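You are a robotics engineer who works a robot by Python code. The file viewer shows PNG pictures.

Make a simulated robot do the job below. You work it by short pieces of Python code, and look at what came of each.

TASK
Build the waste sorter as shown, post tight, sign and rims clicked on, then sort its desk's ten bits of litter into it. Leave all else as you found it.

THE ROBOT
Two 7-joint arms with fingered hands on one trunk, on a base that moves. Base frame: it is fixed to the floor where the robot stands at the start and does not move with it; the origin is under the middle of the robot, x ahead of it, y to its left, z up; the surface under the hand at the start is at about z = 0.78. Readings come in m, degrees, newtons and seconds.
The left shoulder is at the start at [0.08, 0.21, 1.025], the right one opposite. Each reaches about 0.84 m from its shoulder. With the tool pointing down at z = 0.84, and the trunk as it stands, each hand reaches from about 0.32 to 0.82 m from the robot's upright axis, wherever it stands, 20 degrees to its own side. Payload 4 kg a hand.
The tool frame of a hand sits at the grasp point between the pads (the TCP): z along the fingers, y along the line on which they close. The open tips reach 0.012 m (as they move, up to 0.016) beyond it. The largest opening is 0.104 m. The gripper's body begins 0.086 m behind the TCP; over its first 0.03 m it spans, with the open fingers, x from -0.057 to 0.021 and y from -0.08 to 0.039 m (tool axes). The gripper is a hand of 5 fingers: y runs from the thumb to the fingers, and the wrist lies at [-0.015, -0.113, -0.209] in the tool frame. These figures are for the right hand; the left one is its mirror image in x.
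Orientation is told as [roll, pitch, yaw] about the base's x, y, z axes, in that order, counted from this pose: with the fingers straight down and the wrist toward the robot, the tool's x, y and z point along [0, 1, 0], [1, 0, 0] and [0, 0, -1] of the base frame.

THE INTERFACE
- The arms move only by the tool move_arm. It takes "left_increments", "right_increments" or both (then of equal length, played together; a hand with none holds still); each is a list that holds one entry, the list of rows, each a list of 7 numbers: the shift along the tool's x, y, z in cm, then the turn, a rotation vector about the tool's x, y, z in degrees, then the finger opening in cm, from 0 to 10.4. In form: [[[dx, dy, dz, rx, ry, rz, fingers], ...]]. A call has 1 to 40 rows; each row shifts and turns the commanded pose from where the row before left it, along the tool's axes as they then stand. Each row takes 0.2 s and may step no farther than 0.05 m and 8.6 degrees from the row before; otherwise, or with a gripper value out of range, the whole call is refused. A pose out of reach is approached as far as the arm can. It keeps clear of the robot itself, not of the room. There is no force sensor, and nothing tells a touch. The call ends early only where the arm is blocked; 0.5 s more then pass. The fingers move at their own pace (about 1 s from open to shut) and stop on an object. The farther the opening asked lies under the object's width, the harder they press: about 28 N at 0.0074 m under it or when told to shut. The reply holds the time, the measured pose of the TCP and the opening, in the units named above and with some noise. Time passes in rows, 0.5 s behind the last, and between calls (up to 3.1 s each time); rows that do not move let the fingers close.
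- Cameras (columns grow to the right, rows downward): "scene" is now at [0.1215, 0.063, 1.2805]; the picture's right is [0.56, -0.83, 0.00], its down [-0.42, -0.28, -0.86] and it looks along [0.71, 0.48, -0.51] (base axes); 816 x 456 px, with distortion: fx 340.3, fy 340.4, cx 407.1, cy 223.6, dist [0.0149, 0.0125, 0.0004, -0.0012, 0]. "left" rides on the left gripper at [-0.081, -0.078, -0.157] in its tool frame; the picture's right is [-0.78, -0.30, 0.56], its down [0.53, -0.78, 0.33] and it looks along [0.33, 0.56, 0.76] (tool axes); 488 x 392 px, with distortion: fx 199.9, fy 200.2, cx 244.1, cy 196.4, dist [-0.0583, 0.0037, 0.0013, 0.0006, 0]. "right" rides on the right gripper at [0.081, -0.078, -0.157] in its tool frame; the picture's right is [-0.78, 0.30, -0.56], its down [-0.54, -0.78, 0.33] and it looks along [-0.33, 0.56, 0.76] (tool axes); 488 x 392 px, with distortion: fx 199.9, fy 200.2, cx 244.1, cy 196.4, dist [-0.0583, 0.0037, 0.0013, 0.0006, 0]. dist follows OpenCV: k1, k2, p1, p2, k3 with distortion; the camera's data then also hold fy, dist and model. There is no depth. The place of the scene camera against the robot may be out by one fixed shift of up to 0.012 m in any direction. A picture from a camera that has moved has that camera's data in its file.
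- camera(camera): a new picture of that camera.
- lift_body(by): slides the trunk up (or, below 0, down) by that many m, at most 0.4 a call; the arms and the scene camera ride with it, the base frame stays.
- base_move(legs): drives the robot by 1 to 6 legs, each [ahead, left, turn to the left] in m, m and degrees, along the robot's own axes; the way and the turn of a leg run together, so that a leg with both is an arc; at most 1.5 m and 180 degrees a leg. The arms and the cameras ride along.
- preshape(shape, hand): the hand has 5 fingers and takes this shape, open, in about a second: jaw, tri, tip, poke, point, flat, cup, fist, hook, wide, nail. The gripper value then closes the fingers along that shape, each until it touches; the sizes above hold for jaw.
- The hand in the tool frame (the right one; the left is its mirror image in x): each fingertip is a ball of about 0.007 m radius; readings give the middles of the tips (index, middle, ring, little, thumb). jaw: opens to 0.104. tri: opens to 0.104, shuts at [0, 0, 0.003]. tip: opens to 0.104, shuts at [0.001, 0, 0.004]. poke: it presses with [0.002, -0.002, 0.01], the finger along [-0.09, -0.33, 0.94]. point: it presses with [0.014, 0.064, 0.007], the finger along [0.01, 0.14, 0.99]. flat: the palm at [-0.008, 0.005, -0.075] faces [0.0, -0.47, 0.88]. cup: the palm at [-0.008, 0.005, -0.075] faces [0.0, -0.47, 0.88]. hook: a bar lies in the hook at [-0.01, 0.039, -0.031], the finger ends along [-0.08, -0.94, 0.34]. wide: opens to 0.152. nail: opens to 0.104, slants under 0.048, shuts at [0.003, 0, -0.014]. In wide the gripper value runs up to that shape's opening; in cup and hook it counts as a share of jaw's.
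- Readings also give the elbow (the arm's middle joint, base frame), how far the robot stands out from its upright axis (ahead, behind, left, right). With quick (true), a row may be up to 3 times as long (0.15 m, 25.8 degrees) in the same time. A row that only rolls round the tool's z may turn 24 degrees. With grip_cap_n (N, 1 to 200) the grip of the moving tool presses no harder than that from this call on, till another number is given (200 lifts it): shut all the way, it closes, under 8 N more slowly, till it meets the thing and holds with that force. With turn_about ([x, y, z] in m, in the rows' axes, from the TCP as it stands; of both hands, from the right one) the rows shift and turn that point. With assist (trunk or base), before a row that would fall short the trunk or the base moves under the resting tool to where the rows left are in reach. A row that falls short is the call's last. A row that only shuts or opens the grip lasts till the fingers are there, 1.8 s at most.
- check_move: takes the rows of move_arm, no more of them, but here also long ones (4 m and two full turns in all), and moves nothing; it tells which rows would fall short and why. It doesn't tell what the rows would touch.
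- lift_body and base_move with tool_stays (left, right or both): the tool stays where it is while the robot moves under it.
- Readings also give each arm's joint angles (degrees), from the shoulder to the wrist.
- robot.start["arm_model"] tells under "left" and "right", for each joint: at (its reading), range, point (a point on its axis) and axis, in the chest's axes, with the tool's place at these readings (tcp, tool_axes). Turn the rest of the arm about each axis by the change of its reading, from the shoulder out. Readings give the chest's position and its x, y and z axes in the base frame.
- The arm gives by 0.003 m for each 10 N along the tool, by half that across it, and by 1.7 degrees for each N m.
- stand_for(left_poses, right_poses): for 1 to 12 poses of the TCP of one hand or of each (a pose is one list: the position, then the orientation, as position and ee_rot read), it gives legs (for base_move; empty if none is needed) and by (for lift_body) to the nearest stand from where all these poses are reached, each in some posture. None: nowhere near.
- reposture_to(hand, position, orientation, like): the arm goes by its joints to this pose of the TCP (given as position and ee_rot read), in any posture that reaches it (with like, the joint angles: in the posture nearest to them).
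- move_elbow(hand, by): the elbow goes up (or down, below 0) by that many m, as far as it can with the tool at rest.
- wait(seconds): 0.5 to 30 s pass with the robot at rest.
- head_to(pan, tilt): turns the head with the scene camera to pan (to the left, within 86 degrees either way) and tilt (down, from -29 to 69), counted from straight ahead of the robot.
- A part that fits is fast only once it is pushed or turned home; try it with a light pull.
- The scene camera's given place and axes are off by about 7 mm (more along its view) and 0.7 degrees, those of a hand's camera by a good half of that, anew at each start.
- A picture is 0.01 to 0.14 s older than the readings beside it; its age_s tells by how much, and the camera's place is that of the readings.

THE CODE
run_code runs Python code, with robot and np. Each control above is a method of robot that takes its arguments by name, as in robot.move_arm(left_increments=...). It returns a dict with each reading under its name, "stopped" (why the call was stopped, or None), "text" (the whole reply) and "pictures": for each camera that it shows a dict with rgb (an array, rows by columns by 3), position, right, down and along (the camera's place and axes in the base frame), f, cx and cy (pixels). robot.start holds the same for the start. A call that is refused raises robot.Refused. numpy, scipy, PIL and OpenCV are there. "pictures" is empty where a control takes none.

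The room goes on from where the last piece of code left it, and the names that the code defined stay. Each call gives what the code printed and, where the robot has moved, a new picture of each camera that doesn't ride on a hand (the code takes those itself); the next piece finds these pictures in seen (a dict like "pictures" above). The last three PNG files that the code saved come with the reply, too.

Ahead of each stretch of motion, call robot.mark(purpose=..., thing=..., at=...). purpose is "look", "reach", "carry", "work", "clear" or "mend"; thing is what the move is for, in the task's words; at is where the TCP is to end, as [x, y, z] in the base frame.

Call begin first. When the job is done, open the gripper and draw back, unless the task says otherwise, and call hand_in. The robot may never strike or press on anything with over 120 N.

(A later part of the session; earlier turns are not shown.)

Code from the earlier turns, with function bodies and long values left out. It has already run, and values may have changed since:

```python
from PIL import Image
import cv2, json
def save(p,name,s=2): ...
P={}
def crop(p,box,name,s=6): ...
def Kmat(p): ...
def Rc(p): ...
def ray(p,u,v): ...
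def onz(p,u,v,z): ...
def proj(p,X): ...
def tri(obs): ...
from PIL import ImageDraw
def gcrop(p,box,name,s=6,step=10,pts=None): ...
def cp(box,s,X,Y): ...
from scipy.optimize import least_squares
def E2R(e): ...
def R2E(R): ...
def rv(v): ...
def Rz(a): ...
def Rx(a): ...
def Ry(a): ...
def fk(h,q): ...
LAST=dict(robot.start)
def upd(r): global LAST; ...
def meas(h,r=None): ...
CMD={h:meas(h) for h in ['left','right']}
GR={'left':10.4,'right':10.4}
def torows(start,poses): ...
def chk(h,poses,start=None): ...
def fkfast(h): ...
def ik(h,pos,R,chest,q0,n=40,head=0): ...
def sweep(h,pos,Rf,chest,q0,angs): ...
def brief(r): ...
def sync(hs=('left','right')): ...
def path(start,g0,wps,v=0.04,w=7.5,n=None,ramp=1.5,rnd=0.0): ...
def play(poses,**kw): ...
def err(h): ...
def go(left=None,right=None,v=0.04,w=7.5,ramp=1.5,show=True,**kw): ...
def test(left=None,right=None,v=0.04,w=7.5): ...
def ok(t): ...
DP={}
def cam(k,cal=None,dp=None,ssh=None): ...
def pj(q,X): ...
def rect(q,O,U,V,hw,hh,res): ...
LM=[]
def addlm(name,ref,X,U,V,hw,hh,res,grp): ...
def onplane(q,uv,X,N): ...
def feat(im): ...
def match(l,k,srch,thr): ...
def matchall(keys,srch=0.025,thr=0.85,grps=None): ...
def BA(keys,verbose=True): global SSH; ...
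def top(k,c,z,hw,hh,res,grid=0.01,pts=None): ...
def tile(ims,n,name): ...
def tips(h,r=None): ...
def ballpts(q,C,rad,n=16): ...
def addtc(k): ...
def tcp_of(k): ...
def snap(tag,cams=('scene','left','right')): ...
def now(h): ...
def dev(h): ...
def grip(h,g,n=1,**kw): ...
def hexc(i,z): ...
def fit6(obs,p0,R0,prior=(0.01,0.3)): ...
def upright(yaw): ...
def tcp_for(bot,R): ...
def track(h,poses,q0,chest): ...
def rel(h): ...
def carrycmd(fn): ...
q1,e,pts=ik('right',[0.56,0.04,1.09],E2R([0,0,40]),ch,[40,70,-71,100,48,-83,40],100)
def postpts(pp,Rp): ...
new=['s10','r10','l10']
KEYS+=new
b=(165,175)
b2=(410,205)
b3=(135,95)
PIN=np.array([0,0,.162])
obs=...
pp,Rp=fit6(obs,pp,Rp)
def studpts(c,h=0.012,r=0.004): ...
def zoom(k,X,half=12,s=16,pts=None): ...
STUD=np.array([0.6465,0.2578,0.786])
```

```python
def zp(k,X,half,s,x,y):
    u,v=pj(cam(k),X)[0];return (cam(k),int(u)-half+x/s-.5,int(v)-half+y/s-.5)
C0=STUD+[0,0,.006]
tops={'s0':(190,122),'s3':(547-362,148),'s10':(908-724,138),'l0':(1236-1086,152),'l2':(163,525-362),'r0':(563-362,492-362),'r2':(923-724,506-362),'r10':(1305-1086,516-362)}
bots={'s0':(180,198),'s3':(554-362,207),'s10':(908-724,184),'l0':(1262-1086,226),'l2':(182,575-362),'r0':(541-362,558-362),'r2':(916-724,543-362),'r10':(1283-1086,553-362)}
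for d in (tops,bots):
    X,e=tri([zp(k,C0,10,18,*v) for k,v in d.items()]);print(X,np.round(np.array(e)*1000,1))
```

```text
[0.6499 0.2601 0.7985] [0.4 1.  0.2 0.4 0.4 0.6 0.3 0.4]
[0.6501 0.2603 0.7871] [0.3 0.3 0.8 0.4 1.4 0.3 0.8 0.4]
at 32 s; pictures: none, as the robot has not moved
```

```python
STUD=np.array([0.650,0.2598,0.7865])
Rg=Rp@E2R([0,0,90]);ax=Rp[:,2]
Rw=[(pp+ax*0.195+[0,-0.05,0.005],Rp@E2R([0,0,78]),5),(pp+ax*0.185,Rg,4.0)]
test(right=Rw+[(pp+ax*0.139,Rg,4.0)])
if ok(test(right=Rw)):
    go(right=Rw);print(dev('right'),LAST['right_fingertips'])
    snap('11')
    gcrop(cam('r11'),(150,150,330,300),'a.png',8,pts=np.r_[pj(cam('r11'),postpts(pp,Rp)),pj(cam('r11'),ballpts(cam('r11'),tips('right'),0.007))])
    gcrop(cam('l11'),(200,100,400,300),'b.png',6,pts=np.r_[pj(cam('l11'),postpts(pp,Rp)),pj(cam('l11'),ballpts(cam('l11'),tips('right'),0.007))])
```

```text
11 every row is in reach
10 every row is in reach
t 37.6 stopped None rows 10 chest [0.1281, 0.183, 1.2051]
  right [0.5766, 0.207, 1.0691] [-2.1, -2.4, 99.4] open 0.0398 err mm [-0.4 -1.   1.7] deg [-0.1 -0.2  0.2] q [ 20.  78. -60.  84.  97. -86. -38.] elb [0.4707, -0.1422, 1.1332]
  * right joints allow a turn about the tool's z of [190.0, -100.0]
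(array([ 1.2, -0.2,  1. ]), array([-0.07, -0.1 ,  0.07])) [[0.008, 0.0269, 0.0046], [-0.0088, 0.0274, 0.0038], [-0.0243, -0.0073, -0.0556], [-0.0363, -0.0078, -0.062], [0.0001, -0.0281, 0.0025]]
at 38 s; pictures: scene, a.png, b.png
```

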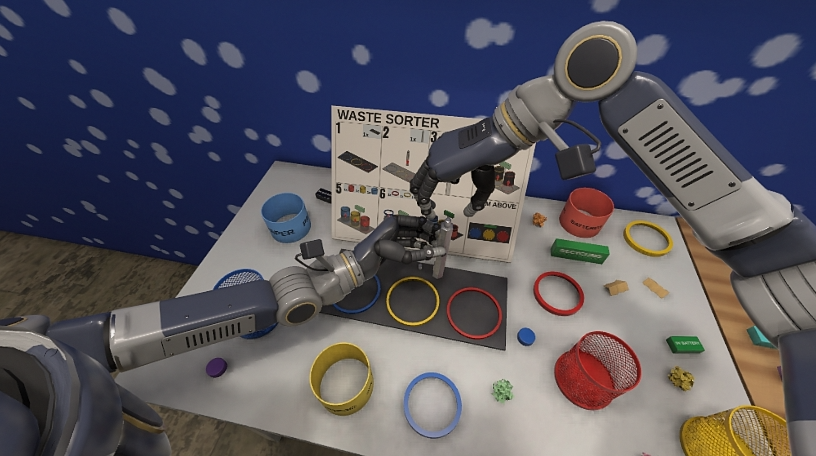

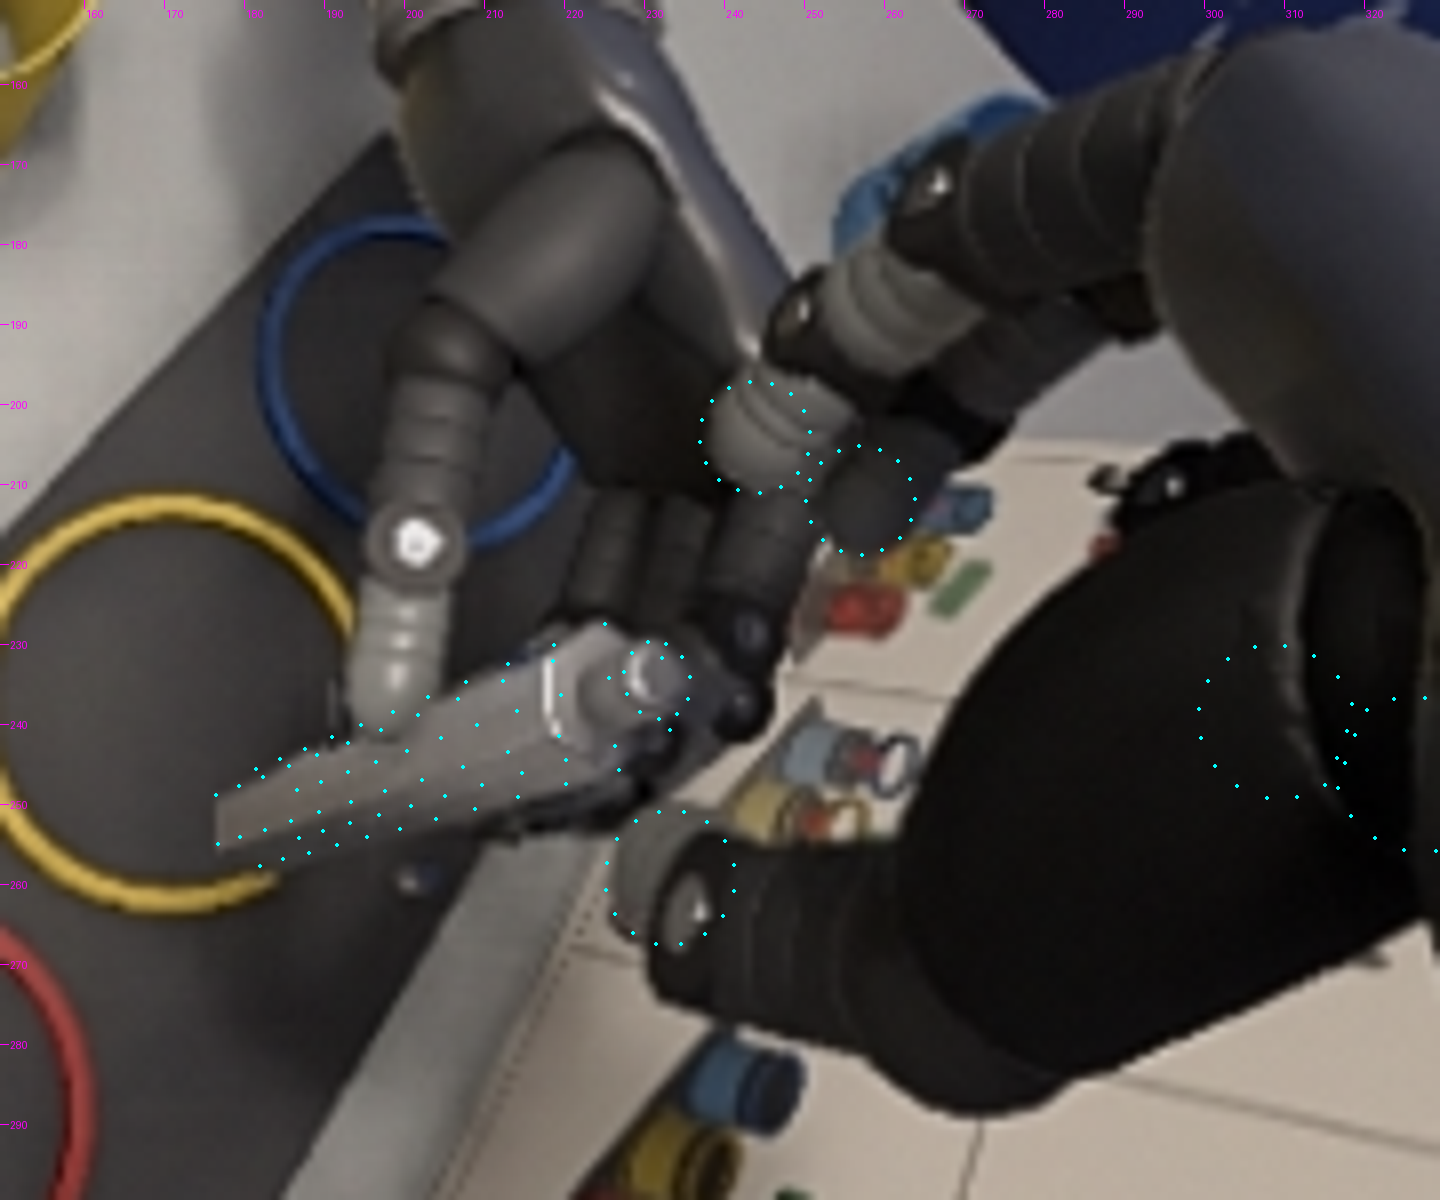

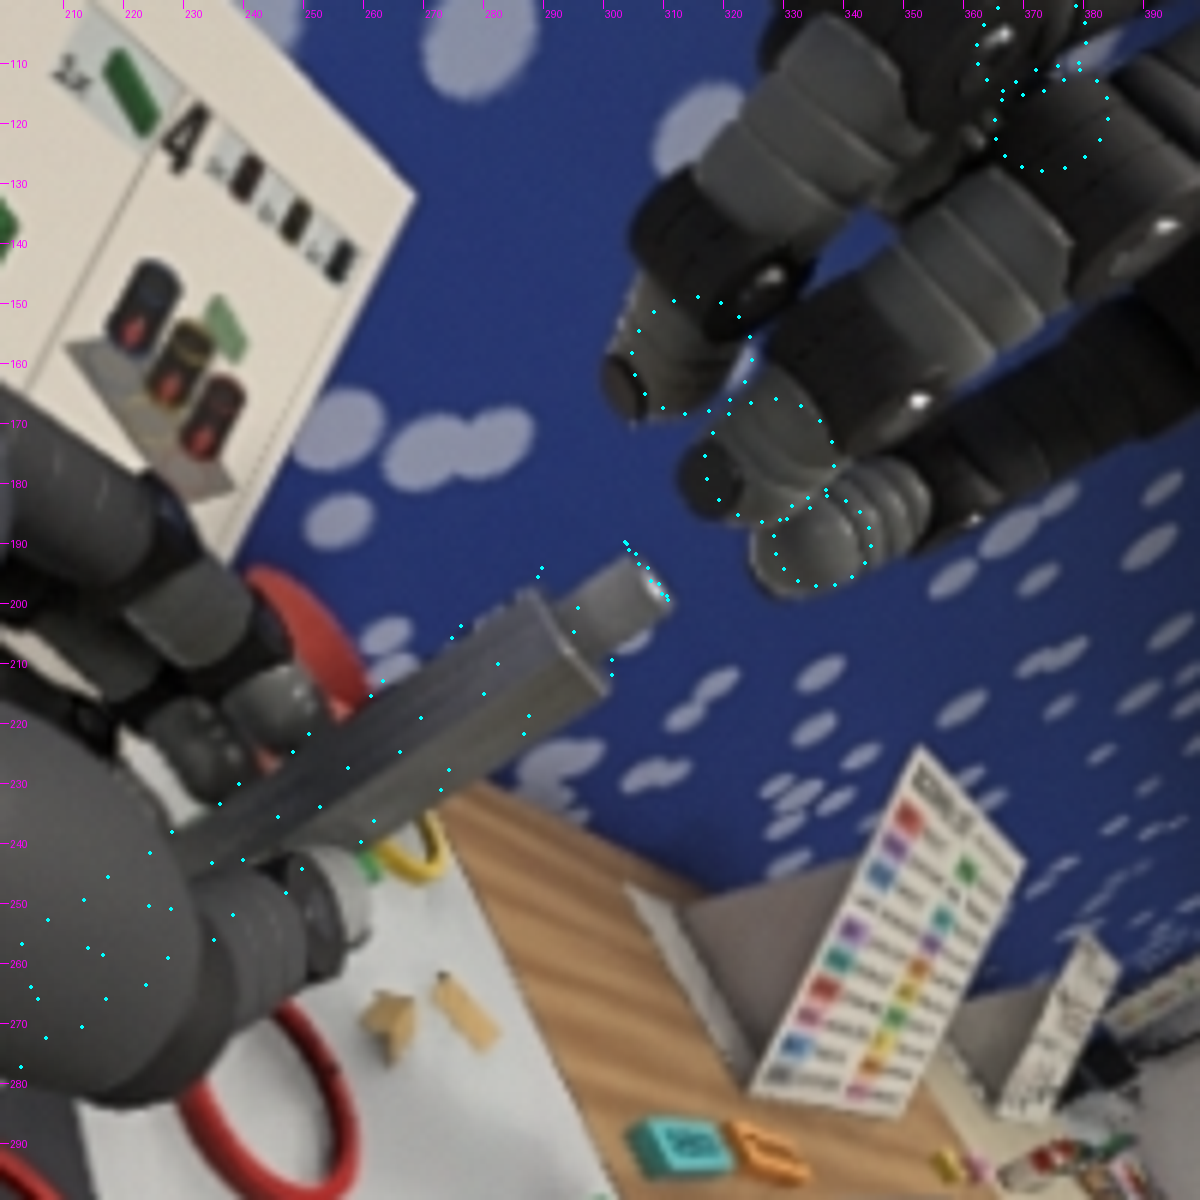

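```python
tg=pp+ax*0.139-np.array([0.001,0,0.001])
ps=path(CMD['right'],GR['right'],[(tg,Rg,3.2)],v=0.02)+[(tg,Rg,2.2),(tg,Rg,1.5),(tg,Rg,0.0)]
r=play({'right':ps});print(r['t'],r['stopped'],r['right_opening'],r['right_fingertips'],r['left_opening'],dev('right'),dev('left'))
snap('12')
gcrop(cam('r12'),(150,170,300,300),'a.png',8,pts=pj(cam('r12'),postpts(pp,Rp)))
gcrop(cam('l12'),(200,120,380,300),'b.png',6,pts=pj(cam('l12'),postpts(pp,Rp)))
```

```text
40.3 None 0.0152 [[0.0087, 0.014, 0.0032], [-0.0105, 0.0141, 0.0026], [-0.0238, -0.0076, -0.0637], [-0.0362, -0.0076, -0.0691], [-0.0003, -0.0113, 0.0023]] 0.0116 (array([ 0.4, -0.1,  0.4]), array([-0.18, -0.13,  0.13])) (array([-1.2, -1.4, -0.8]), array([0.13, 0.05, 0.03]))
at 40 s; pictures: scene, a.png, b.png
```

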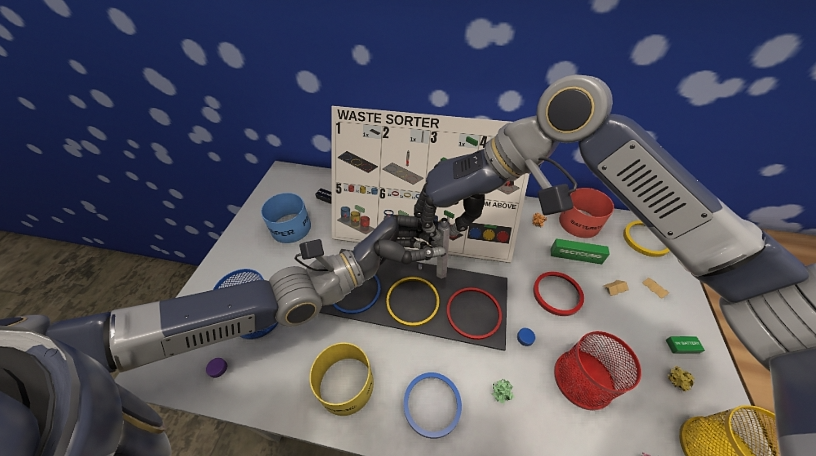

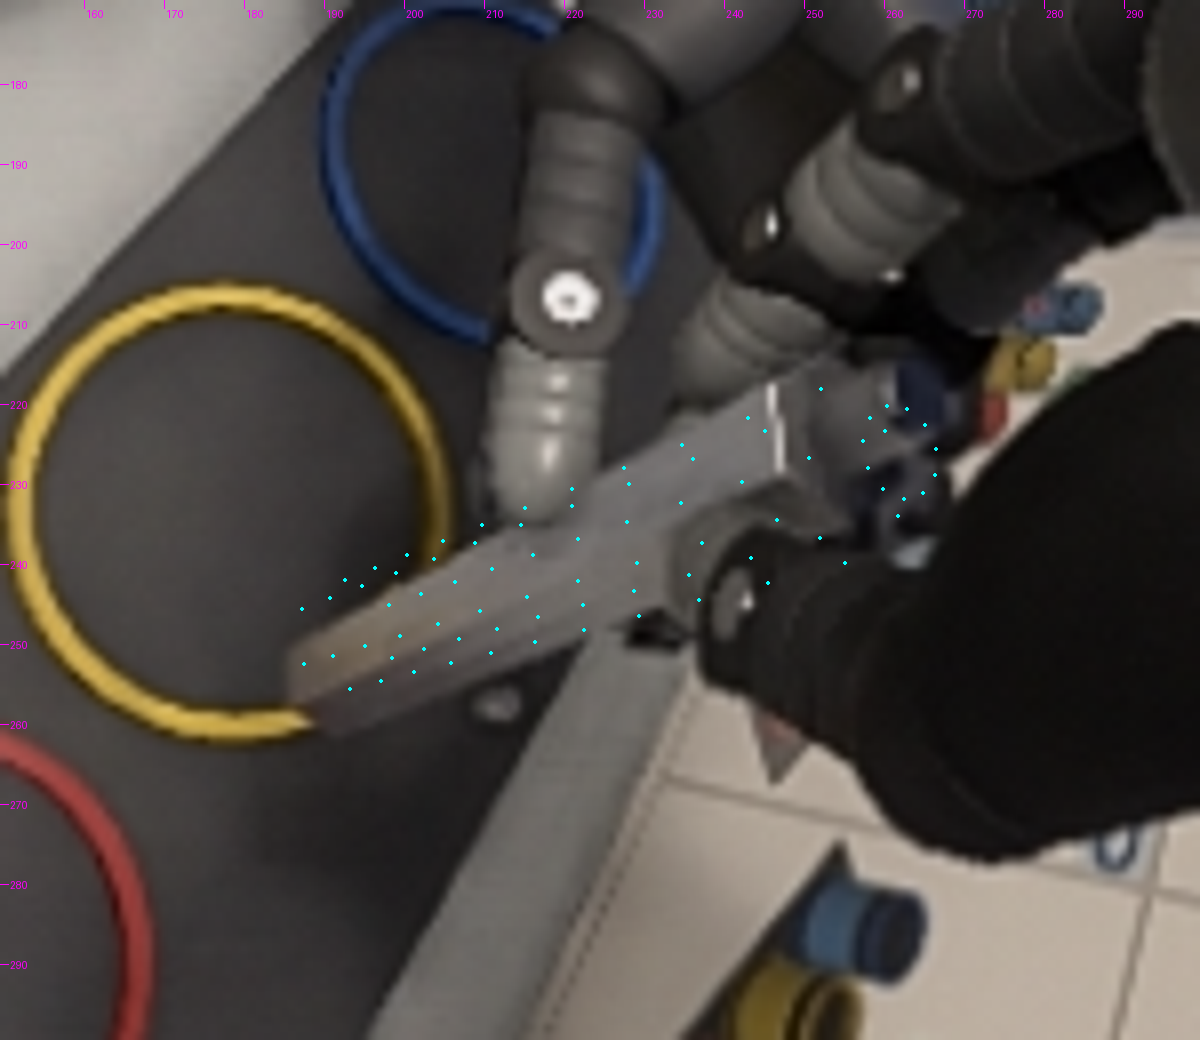

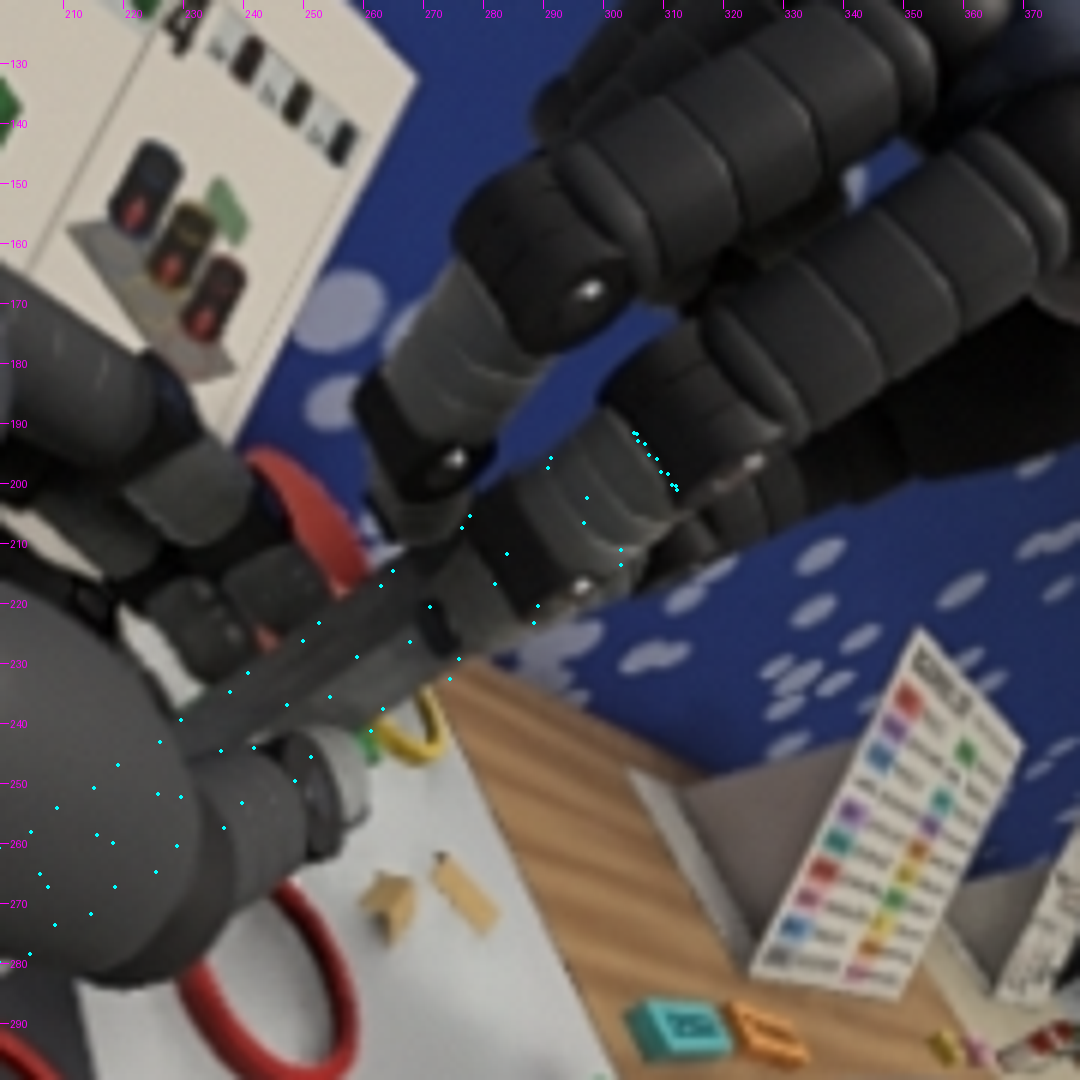

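```python
pL,RL=CMD['left']
Lw=[(pL-RL[:,2]*0.06,RL,5),(np.array([0.51,0.44,0.96]),E2R([0,0,-30]),6)]
if ok(test(left=Lw)):
    robot.mark(purpose="clear", thing="post", at=[0.51,0.44,0.96])
    ps=[(pL,RL,2.5),(pL,RL,4.0),(pL-RL[:,2]*0.003,RL,4.5)]
    ps+=path((ps[-1][0],RL),4.5,Lw)
    r=play({'left':ps});brief(r);print(r['right_fingertips'],dev('left'),dev('right'))
    snap('13');save(P['l13'],'a.png');save(P['r13'],'b.png')
```

```text
16 left hand would fall short: row 14, 15 (row 14: the arm would meet the robot's body; short by 0.009 m and 7.0 degrees; another posture of the arm reaches the last pose; with assist the robot looks for a place from which the rows are in reach)
at 40 s; pictures: scene
```

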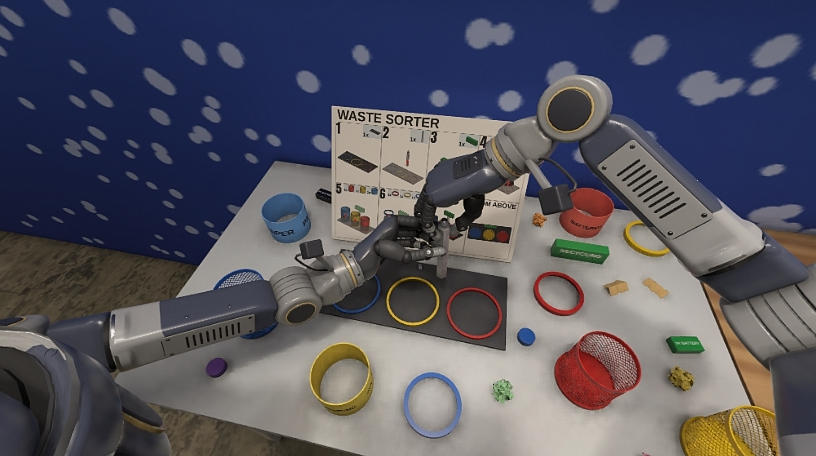

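```python
for tgt,e in [([0.57,0.44,0.95],[0,0,-30]),([0.58,0.44,0.94],[0,-10,-30]),([0.60,0.42,0.94],[0,-15,-30])]:
    Lw=[(pL-RL[:,2]*0.06,RL,5),(np.array(tgt),E2R(e),6)]
    if ok(test(left=Lw)):
        robot.mark(purpose="clear", thing="post", at=tgt)
        ps=[(pL,RL,2.5),(pL,RL,4.0),(pL-RL[:,2]*0.003,RL,4.5)]
        ps+=path((ps[-1][0],RL),4.5,Lw)
        r=play({'left':ps});brief(r);print(r['right_fingertips'],dev('left'),dev('right'))
        snap('13');save(P['l13'],'a.png');save(P['r13'],'b.png');break
```

```text
16 left hand would fall short: row 14, 15 (row 14: the arm would meet the robot's body; short by 0.007 m and 7.0 degrees; another posture of the arm reaches the last pose; with assist the robot looks for a place from which the rows are in reach)
15 every row is in reach
t 49.7 stopped None | base [0.122, 0.1818, -0.4] chest z 1.2056
  left [0.5788, 0.4362, 0.9421] [0.3, -9.6, -30.1] open 0.0587 jaw q [66.4, 23.4, -45.5, 114.4, -131.3, 89.6, 150.5] elb [0.2383, 0.4944, 0.9226]
  right [0.5788, 0.2103, 1.02] [-2.1, -2.4, 99.4] open 0.0149 tri q [20.7, 72.1, -64.4, 85.1, 93.2, -81.6, -41.2] elb [0.464, -0.1454, 1.1068]
  * left joints allow a turn about the tool's z of [290.0, -20.0]
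[[0.0087, 0.014, 0.0032], [-0.0089, 0.0137, 0.0028], [-0.0249, -0.004, -0.0658], [-0.0378, -0.0065, -0.071], [-0.0003, -0.0113, 0.0023]] (array([-2.4, -2.8, -0. ]), array([0.31, 0.14, 0.05])) (array([0.8, 0. , 0.6]), array([-0.14, -0.16,  0.14]))
at 50 s; pictures: scene, a.png, b.png
```

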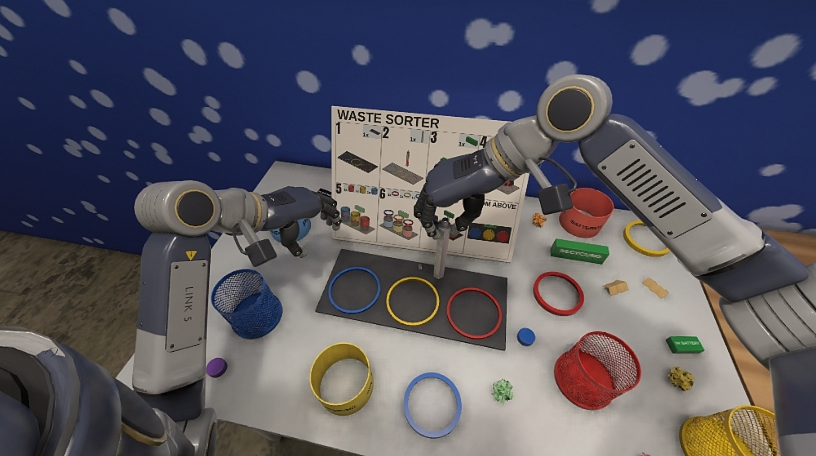

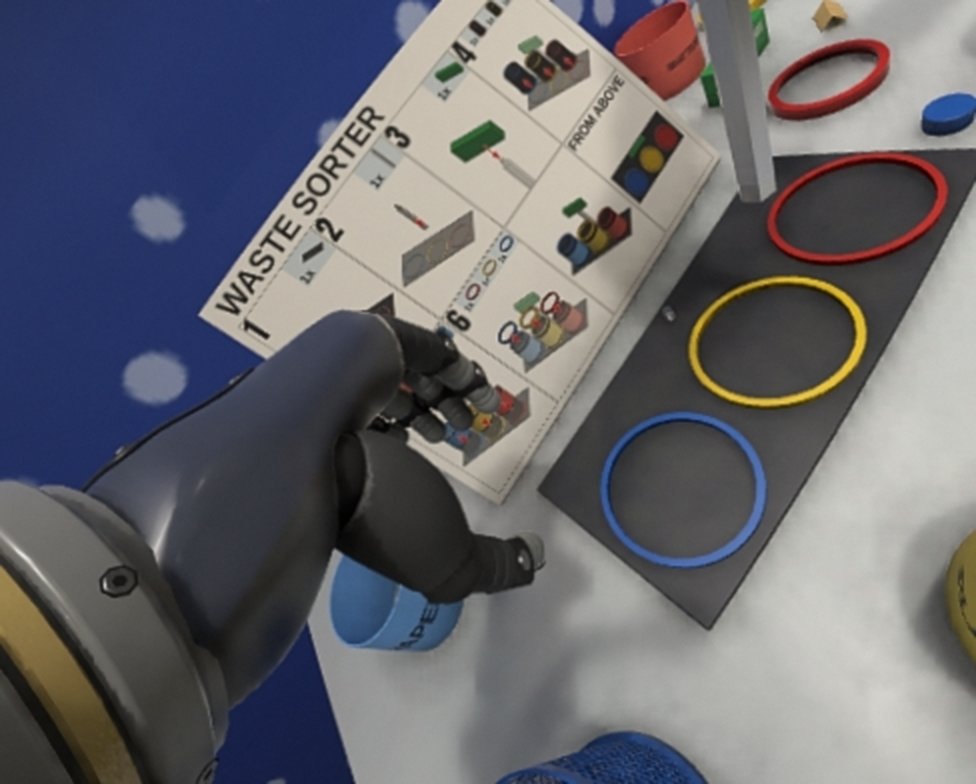

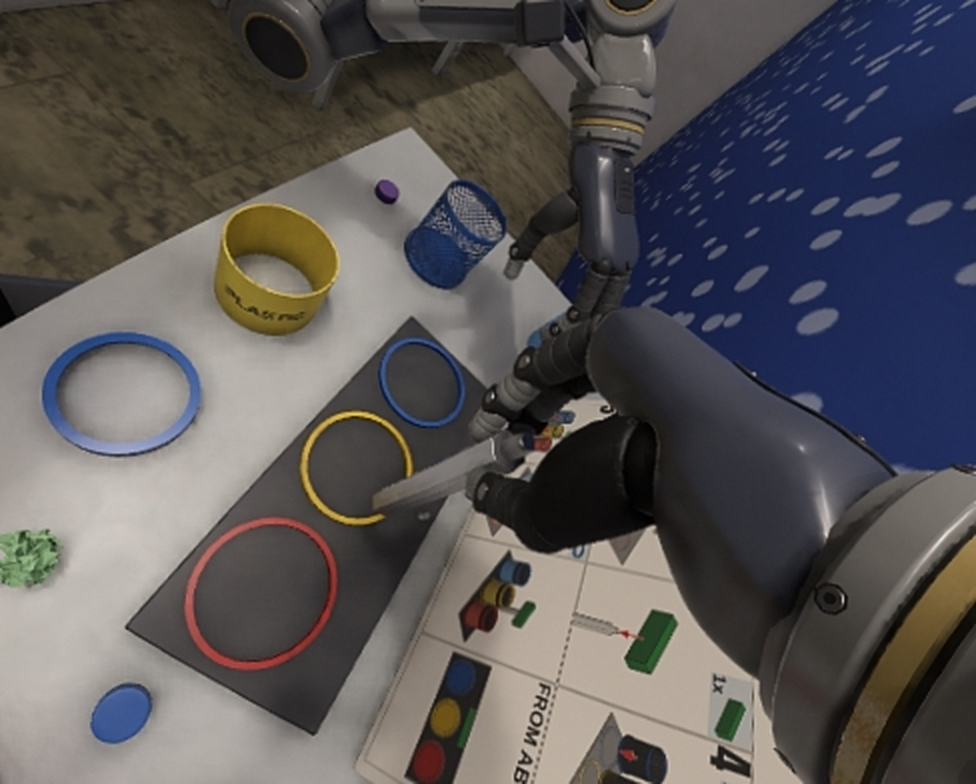

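```python
new=['s13','r13','l13'];matchall(new,0.015,0.85);KEYS+=new;BA(KEYS,False)
gcrop(cam('r13'),(175,200,285,275),'a.png',13)
gcrop(cam('l13'),(325,0,415,115),'b.png',10)
gcrop(cam('s13'),(410,205,470,290),'c.png',14)
```

```text
s13 24; r13 11; l13 17;
at 50 s; pictures: a.png, b.png, c.png
```

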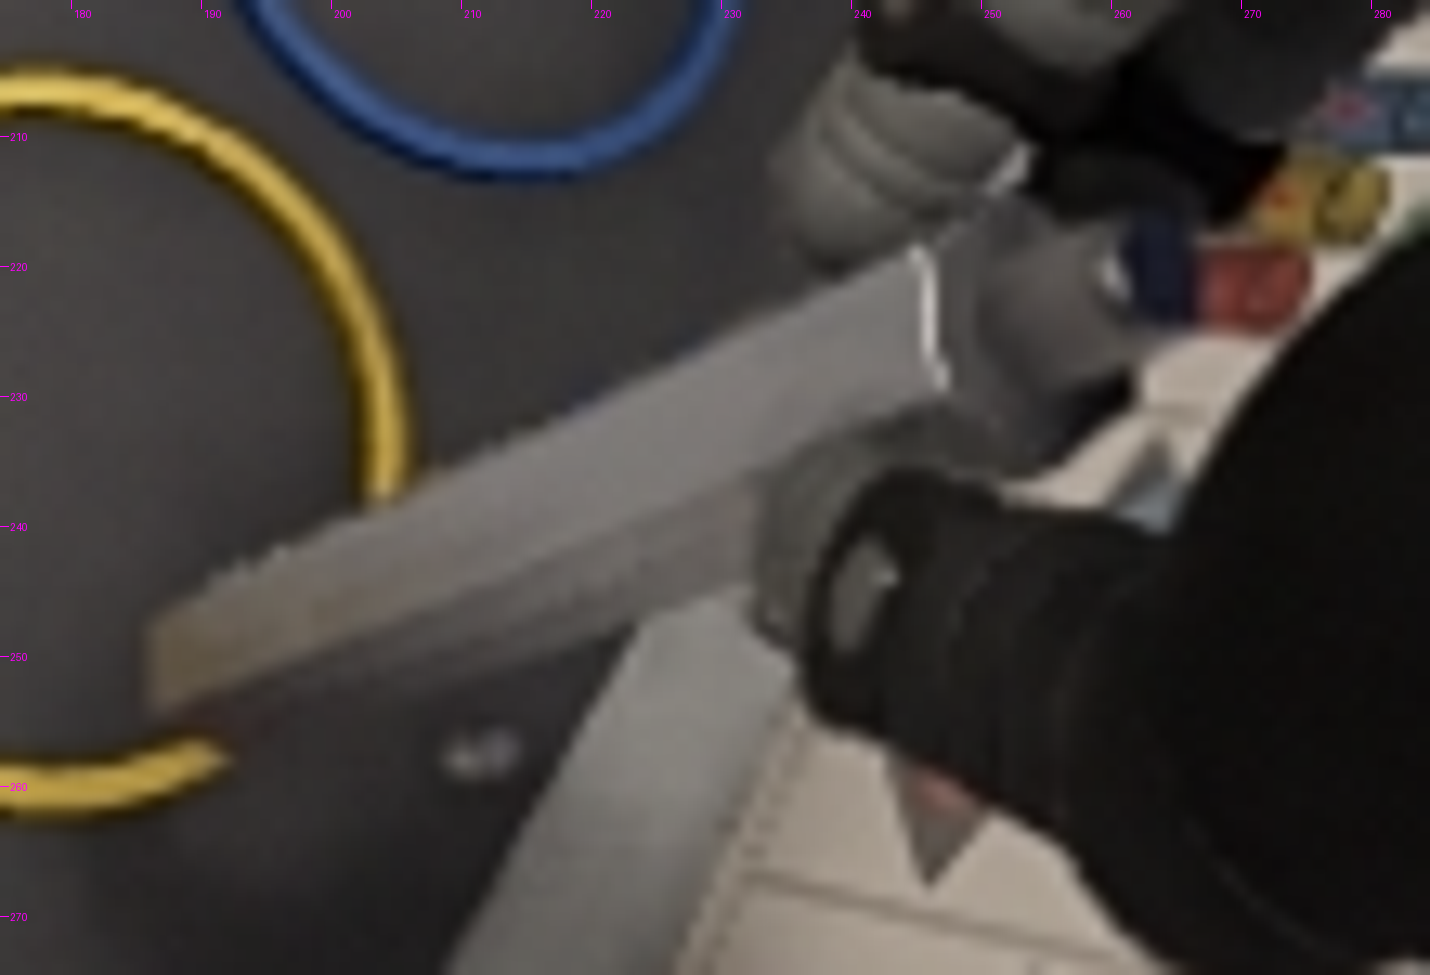

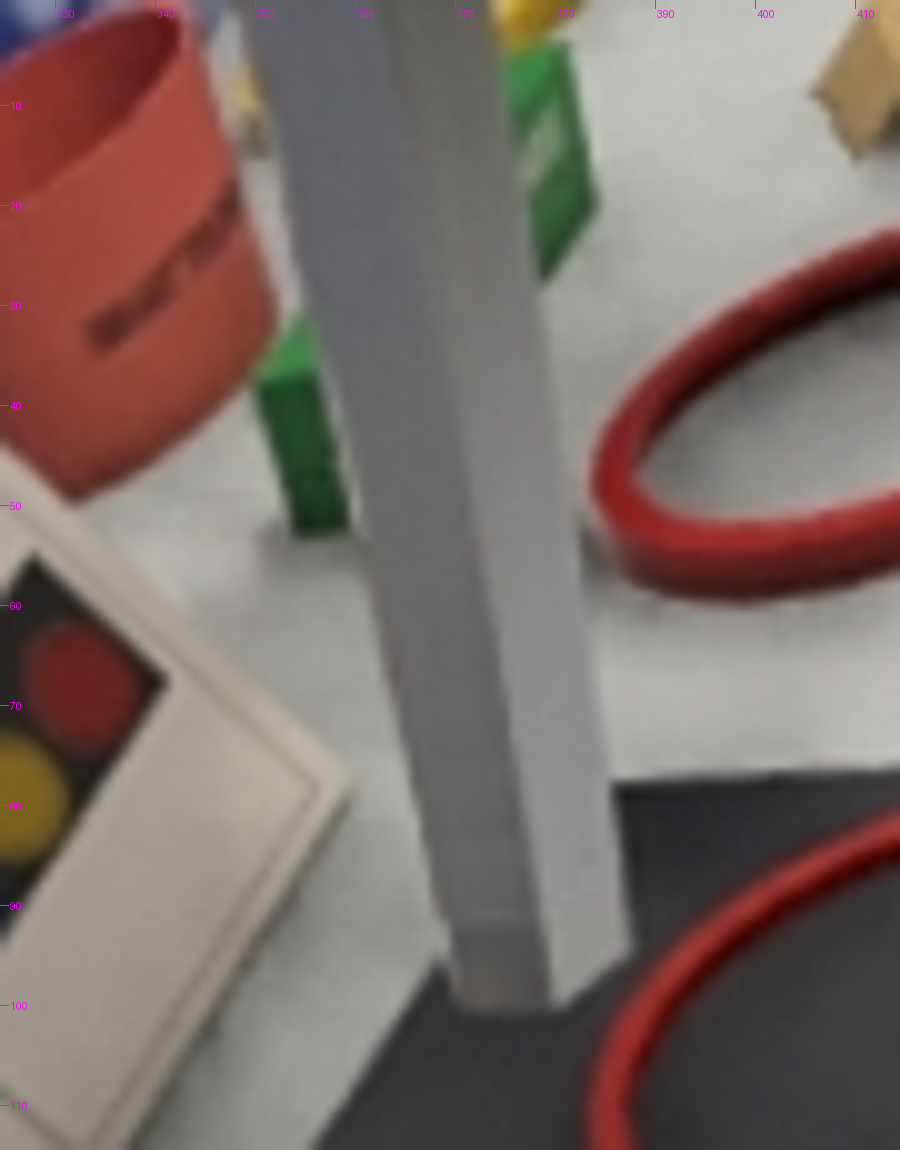

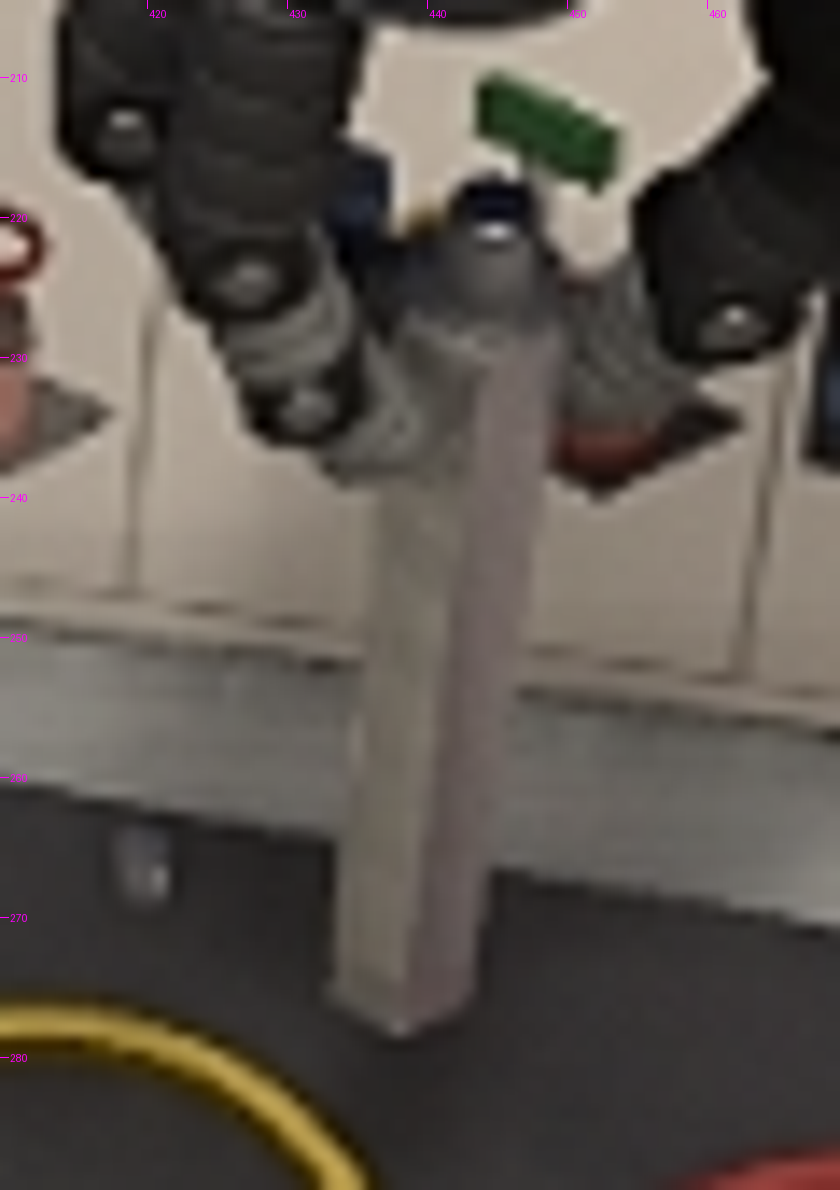

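```python
from scipy.ndimage import map_coordinates
def edges_search(q,X,T,rng=2.0,minc=6):
    """for model points X with tangents T find the nearest strong edge along the normal"""
    uv=pj(q,X);t=pj(q,X+T*1e-4)-uv;t/=np.linalg.norm(t,axis=1,keepdims=True)+1e-12;n=np.c_[-t[:,1],t[:,0]]
    s=np.arange(-rng-.5,rng+.51,0.125);im=q['rgb'].astype(np.float32)
    prof=0
    for off in(-.7,0,.7):
        pts=uv[:,None]+s[None,:,None]*n[:,None]+off*t[:,None]
        prof=prof+np.stack([map_coordinates(im[...,c],[pts[...,1],pts[...,0]],order=3,mode='nearest') for c in range(3)],-1)/3
    g=np.linalg.norm(prof[:,8:]-prof[:,:-8],axis=2);ss=s[4:-4]
    j=np.argmax(g*np.exp(-(ss/(1.6*rng))**2),1);gm=g[np.arange(len(j)),j]
    H,W=im.shape[:2]
    good=(gm>minc)&(j>0)&(j<len(ss)-1)&(uv[:,0]>2)&(uv[:,0]<W-3)&(uv[:,1]>2)&(uv[:,1]<H-3)
    return uv+ss[j,None]*n,n,good,gm
def edgefit(model,x0,keys,sig,rngs=(2.5,1.5,1.0),minc=6,verbose=True):
    """model(x,q,sel)->(X,T); sel fixes visibility"""
    x=np.array(x0,float);sig=np.array(sig,float);Q={k:cam(k) for k in keys}
    for rng in rngs:
        D_={}
        for k in keys:
            X,T,vis=model(x,Q[k],k);m,n,good,gm=edges_search(Q[k],X,T,rng,minc);g=good&vis
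            D_[k]=(g,m[g],n[g],np.minimum(1,gm[g]/25))
        def f(z):
            xx=x0+z*sig;out=[]
            for k,(g,m,n,w) in D_.items():
                X,_,_=model(xx,Q[k],k);e=((pj(Q[k],X[g])-m)*n).sum(1)/0.3
                out.append(w*np.sign(e)*np.sqrt(np.log1p(e*e)))
            return np.r_[np.concatenate(out),z]
        s=least_squares(f,(x-x0)/sig,diff_step=None);x=x0+s.x*sig
    sd=np.sqrt(np.diag(np.linalg.inv(s.jac.T@s.jac)))*sig
    if verbose:
        print('fit',x,'sd',sd,{k:(int(g.sum()),round(float(np.median(abs(((pj(Q[k],model(x,Q[k],k)[0][g])-m)*n).sum(1)))),2) if g.any() else None) for k,(g,m,n,w) in D_.items()})
    return x
def postmodel(p0,R0,zmax=0.12,top=False):
    zs=np.linspace(0.004,zmax,25)
    def model(x,q,k):
        R=cv2.Rodrigues(x[3:6])[0]@R0;p=p0+x[:3];c=R.T@(q['position']-p);X=[];T=[];V=[]
        fv=[(c[:2]-0.0085*np.array([np.cos(a),np.sin(a)]))@np.array([np.cos(a),np.sin(a)])>0.01 for a in np.radians(30+60*np.arange(6))]
        for i in range(6):
            for z in zs: X.append(hexc(i,z));T.append([0,0,1]);V.append(fv[i] or fv[i-1])
            a,b_=hexc(i,0),hexc(i+1,0)
            for s in(.2,.35,.5,.65,.8): X.append(a+(b_-a)*s);T.append((b_-a)/0.0098);V.append(fv[i])
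        return p+np.array(X)@R.T,np.array(T)@R.T,np.array(V)
    return model
def fitpost(keys,pp,Rp,zmax=0.11,rngs=(2,1.2,1)):
    x=edgefit(postmodel(pp,Rp,zmax),np.zeros(6),keys,[.003]*3+[.03,.03,.15],rngs)
    return pp+x[:3],cv2.Rodrigues(x[3:])[0]@Rp
a_,l_=(175,200),(325,0)
obs=[('r13',hexc(3,.15),cp(a_,13,920,248)),('r13',hexc(4,.15),cp(a_,13,935,390)),('r13',hexc(3,0),cp(a_,13,148,630)),('r13',hexc(4,0),cp(a_,13,152,718)),('r13',PIN,cp(a_,13,1160,270)),
 ('l13',hexc(1,0),cp(l_,10,463,1008)),('l13',hexc(2,0),cp(l_,10,553,1008)),('l13',hexc(3,0),cp(l_,10,633,950)),
 ('s13',hexc(3,0),cp(b2,14,402,1040)),('s13',hexc(2,0),cp(b2,14,328,992)),('s13',hexc(4,0),cp(b2,14,472,997)),('s13',PIN,cp(b2,14,495,208)),('s13',hexc(3,.15),cp(b2,14,482,358))]
pp,Rp=fit6(obs,pp,Rp);print(pp,Rp)
pp,Rp=fitpost(['r13','l13','s13'],pp,Rp);print(pp,Rp)
pt,Rt=tcp_of('r13');POST=(Rt.T@(pp-pt),Rt.T@Rp);print(POST,POST[0]+POST[1]@np.array([0,0,.137]))
tile([zoom(k,pp+Rp@np.array([0,0,z]),h,s,postpts(pp,Rp)) for k,z,h,s in [('r13',.09,48,5),('l13',.03,48,5),('s13',.07,40,6)]]+[zoom(k,STUD+[0,0,.006],12,20,studpts(STUD)) for k in ['r13','l13','s13']],3,'a.png')
```

```text
res px [ 0.4  0.1  0.6  0.   0.4 -0.3  0.2 -0.1 -1.3  0.5  0.5 -0.2  0.2 -0.5 -0.7 -0.3 -0.3 -0.4  0.5  0.3 -0.6  0.6 -0.6  0.4 -0.4 -0.2] sd mm [0.2 0.3 0.3]
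[0.584  0.2145 0.8831] [[ 0.9923 -0.1166 -0.042 ]
 [ 0.1167  0.9932 -0.0003]
 [ 0.0418 -0.0046  0.9991]]
fit [-0.0002  0.0005 -0.0008  0.0036  0.0064  0.0251] sd [0.0001 0.0001 0.0002 0.0014 0.0012 0.0053] {'r13': (105, 0.13), 'l13': (95, 0.26), 's13': (114, 0.19)}
[0.5837 0.2149 0.8823] [[ 0.9893 -0.1415 -0.0355]
 [ 0.1414  0.9899 -0.0049]
 [ 0.0359 -0.0002  0.9994]]
(array([-0.0016, -0.0021,  0.1389]), array([[-0.9998, -0.0195,  0.0008],
       [-0.0195,  0.9989,  0.0421],
       [-0.0016,  0.042 , -0.9991]])) [-0.0014  0.0037  0.002 ]
at 50 s; pictures: a.png
```

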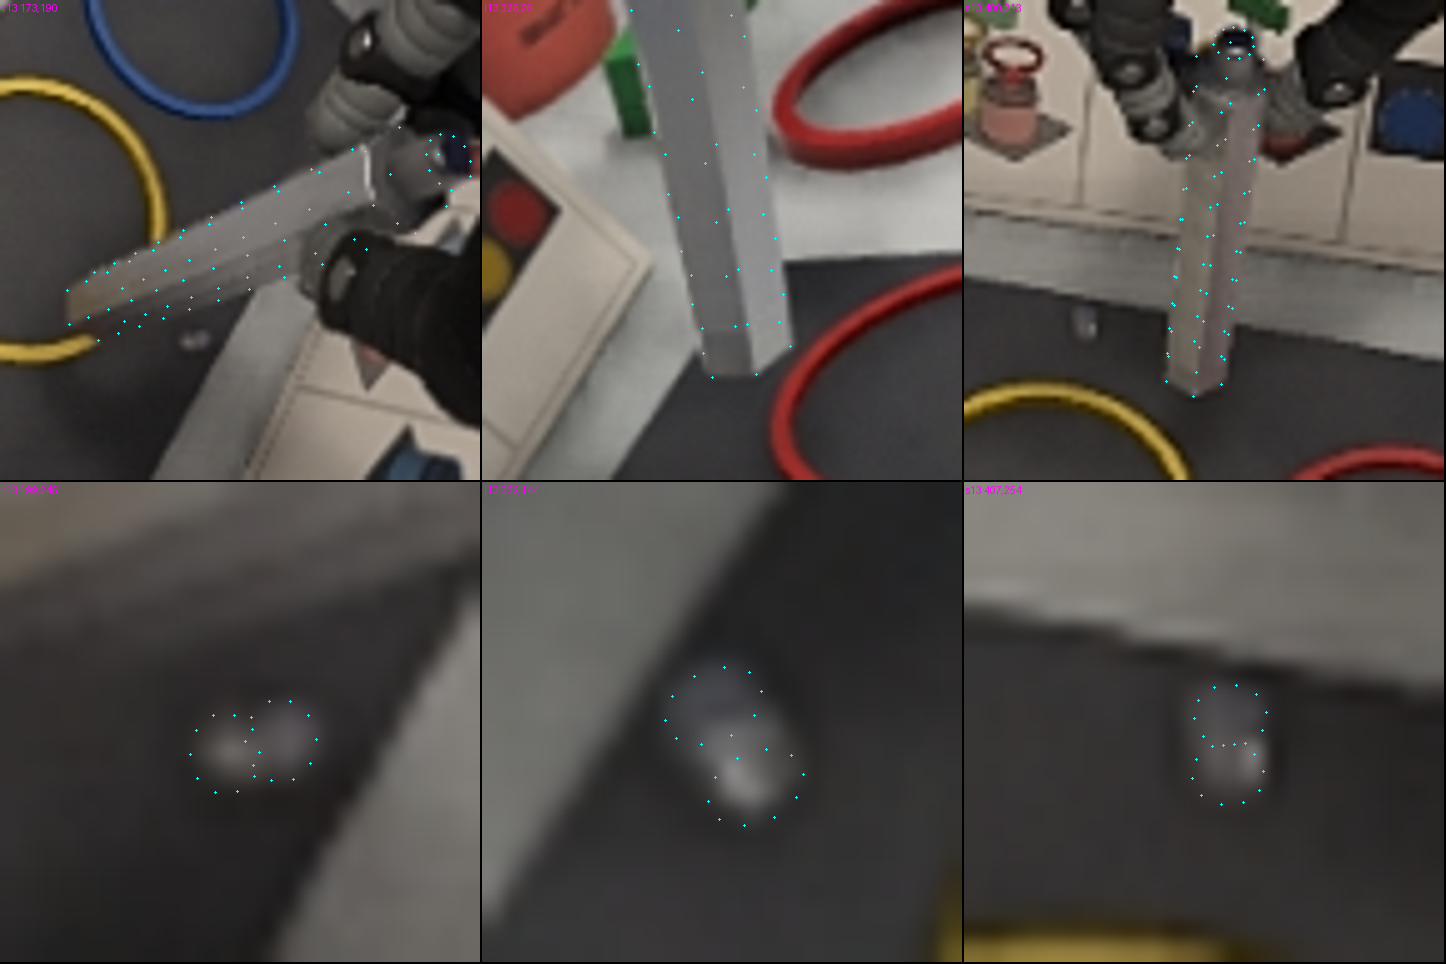

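```python
def upr(yaw,Pq=None):
    Pq=Pq or POST
    R=E2R([0,0,yaw]);a=R@Pq[1][:,2];c=np.cross(a,[0,0,1.]);s=np.linalg.norm(c)
    return cv2.Rodrigues(c/s*np.arctan2(s,a[2]))[0]@R
def at(bot,yaw): R=upr(yaw);return (np.array(bot)-R@POST[0],R)
ST_TOP=STUD+[0,0,.012]
for y0 in [130,120]:
    ps=[at(ST_TOP+[0,0,.006],y0)]+[at(ST_TOP,y) for y in range(y0,-120,-10)]
    print(y0,chk('right',ps)['text'].split('\n')[0])
```

```text
130 right hand would fall short: row 25, 26 (row 25: joint 4 at its end (1 is at the shoulder); short by 0.002 m and 9.0 degrees; no clear posture reaches the last pose from here; it does with the base 0.071 m ahead and 0.071 to the left; it does with the tool turned by [28.0, -10.0, 0.0] degrees about the base axes; with assist the robot looks for a place from which the rows are in reach)
120 right hand would fall short: row 24, 25 (row 24: joint 4 at its end (1 is at the shoulder); short by 0.001 m and 9.0 degrees; no clear posture reaches the last pose from here; it does with the base 0.071 m ahead and 0.071 to the left; it does with the tool turned by [28.0, -10.0, 0.0] degrees about the base axes; with assist the robot looks for a place from which the rows are in reach)
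at 50 s; pictures: scene
```

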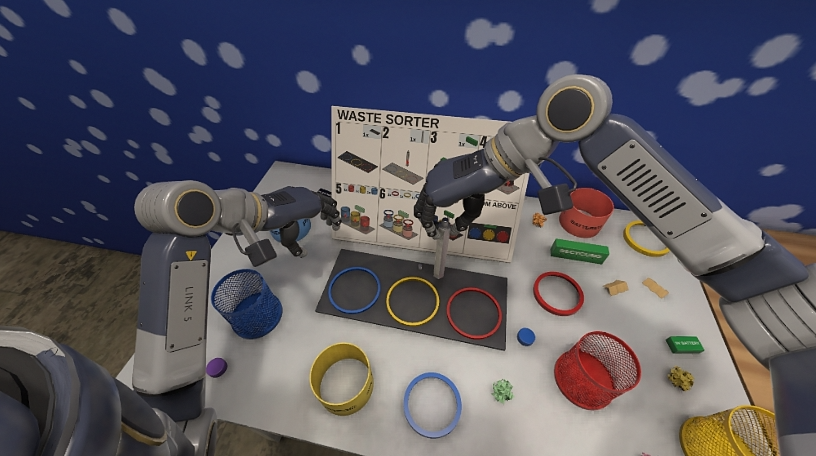

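```python
robot.mark(purpose="carry", thing="post", at=[float(x) for x in at(ST_TOP,120)[0]])
go(right=[at(ST_TOP+[-0.01,-0.006,.035],116),at(ST_TOP+[0,0,.005],120)],v=0.025)
print(dev('right'),LAST['right_fingertips'])
snap('14')
def refresh(keys,srch=0.008):
    """register new pictures against the fixed landmarks (pose correction only)"""
    for k in keys:
        X=[];U=[]
        for l in LM:
            if l['grp'] in('board','wall') and 'sd' in l:
                uv=match(l,k,srch*(1.6 if l['grp']=='wall' else 1),0.88)
                if uv is not None: X.append(l['X']);U.append(uv)
        if len(X)<3: print(k,'few',len(X));continue
        X=np.array(X);U=np.array(U);sg=np.array([.0006]*3+[.0012]*3)
        def f(z):
            e=(pj(cam(k,dp=z*sg),X)-U).ravel()/0.2;return np.r_[np.sign(e)*np.sqrt(2*np.log1p(e*e/2)),z]
        s=least_squares(f,np.zeros(6));DP[k]=s.x*sg
        print(k,len(X),(DP[k][:3]*1000).round(1),np.degrees(DP[k][3:]).round(2),end=' | ')
    print()
refresh(['s14','l14','r14'])
pt,Rt=tcp_of('r14');pp,Rp=pt+Rt@POST[0],Rt@POST[1];print(pp,Rp[:,2])
pp,Rp=fitpost(['r14','l14','s14'],pp,Rp);print(pp,Rp[:,2],pp-ST_TOP)
def showpost(tag,pp,Rp):
    ks=[c+tag for c in 'rls']
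    tile([zoom(k,pp+Rp@np.array([0,0,z]),h,s,postpts(pp,Rp)) for k,(z,h,s) in zip(ks,[(.09,48,5),(.07,60,4),(.07,40,6)])]+[zoom(k,STUD+[0,0,.012],16,15,np.r_[studpts(STUD),postpts(pp,Rp)]) for k in ks],3,'a.png')
showpost('14',pp,Rp)
```

```text
t 51.5 stopped None rows 7 chest [0.1283, 0.1834, 1.2056]
  right [0.651, 0.2563, 0.9414] [0.0, -2.6, 119.9] open 0.0148 err mm [ 0.4  0.5 -1. ] deg [ 0.2  0.1 -0.1] q [ -2.  75. -64.  39. 100. -88. -83.] elb [0.4941, -0.037, 1.117]
  * right joints allow a turn about the tool's z of [220.0, -20.0]
(array([-0.1, -0.6, -1.3]), array([ 0.17, -0.01, -0.06])) [[0.0075, 0.0138, 0.0031], [-0.0098, 0.0139, 0.0023], [-0.0249, -0.004, -0.0658], [-0.0378, -0.0065, -0.071], [0.0014, -0.0098, 0.0019]]
s14 18 [-0.1  0.2 -0. ] [-0.    0.01 -0.  ] | l14 8 [0.2 0.3 0. ] [ 0.03 -0.03  0.05] | r14 few 2

[0.6499 0.2597 0.8023] [-0.0002 -0.003   1.    ]
fit [ 0.0055 -0.0024 -0.0029 -0.0272 -0.0446 -0.1657] sd [0.0001 0.0001 0.0003 0.0021 0.0018 0.0096] {'r14': (74, 0.18), 'l14': (74, 0.22), 's14': (111, 0.4)}
[0.6555 0.2573 0.7994] [-0.0428  0.0278  0.9987] [ 0.0055 -0.0025  0.0009]
at 52 s; pictures: scene, a.png
```

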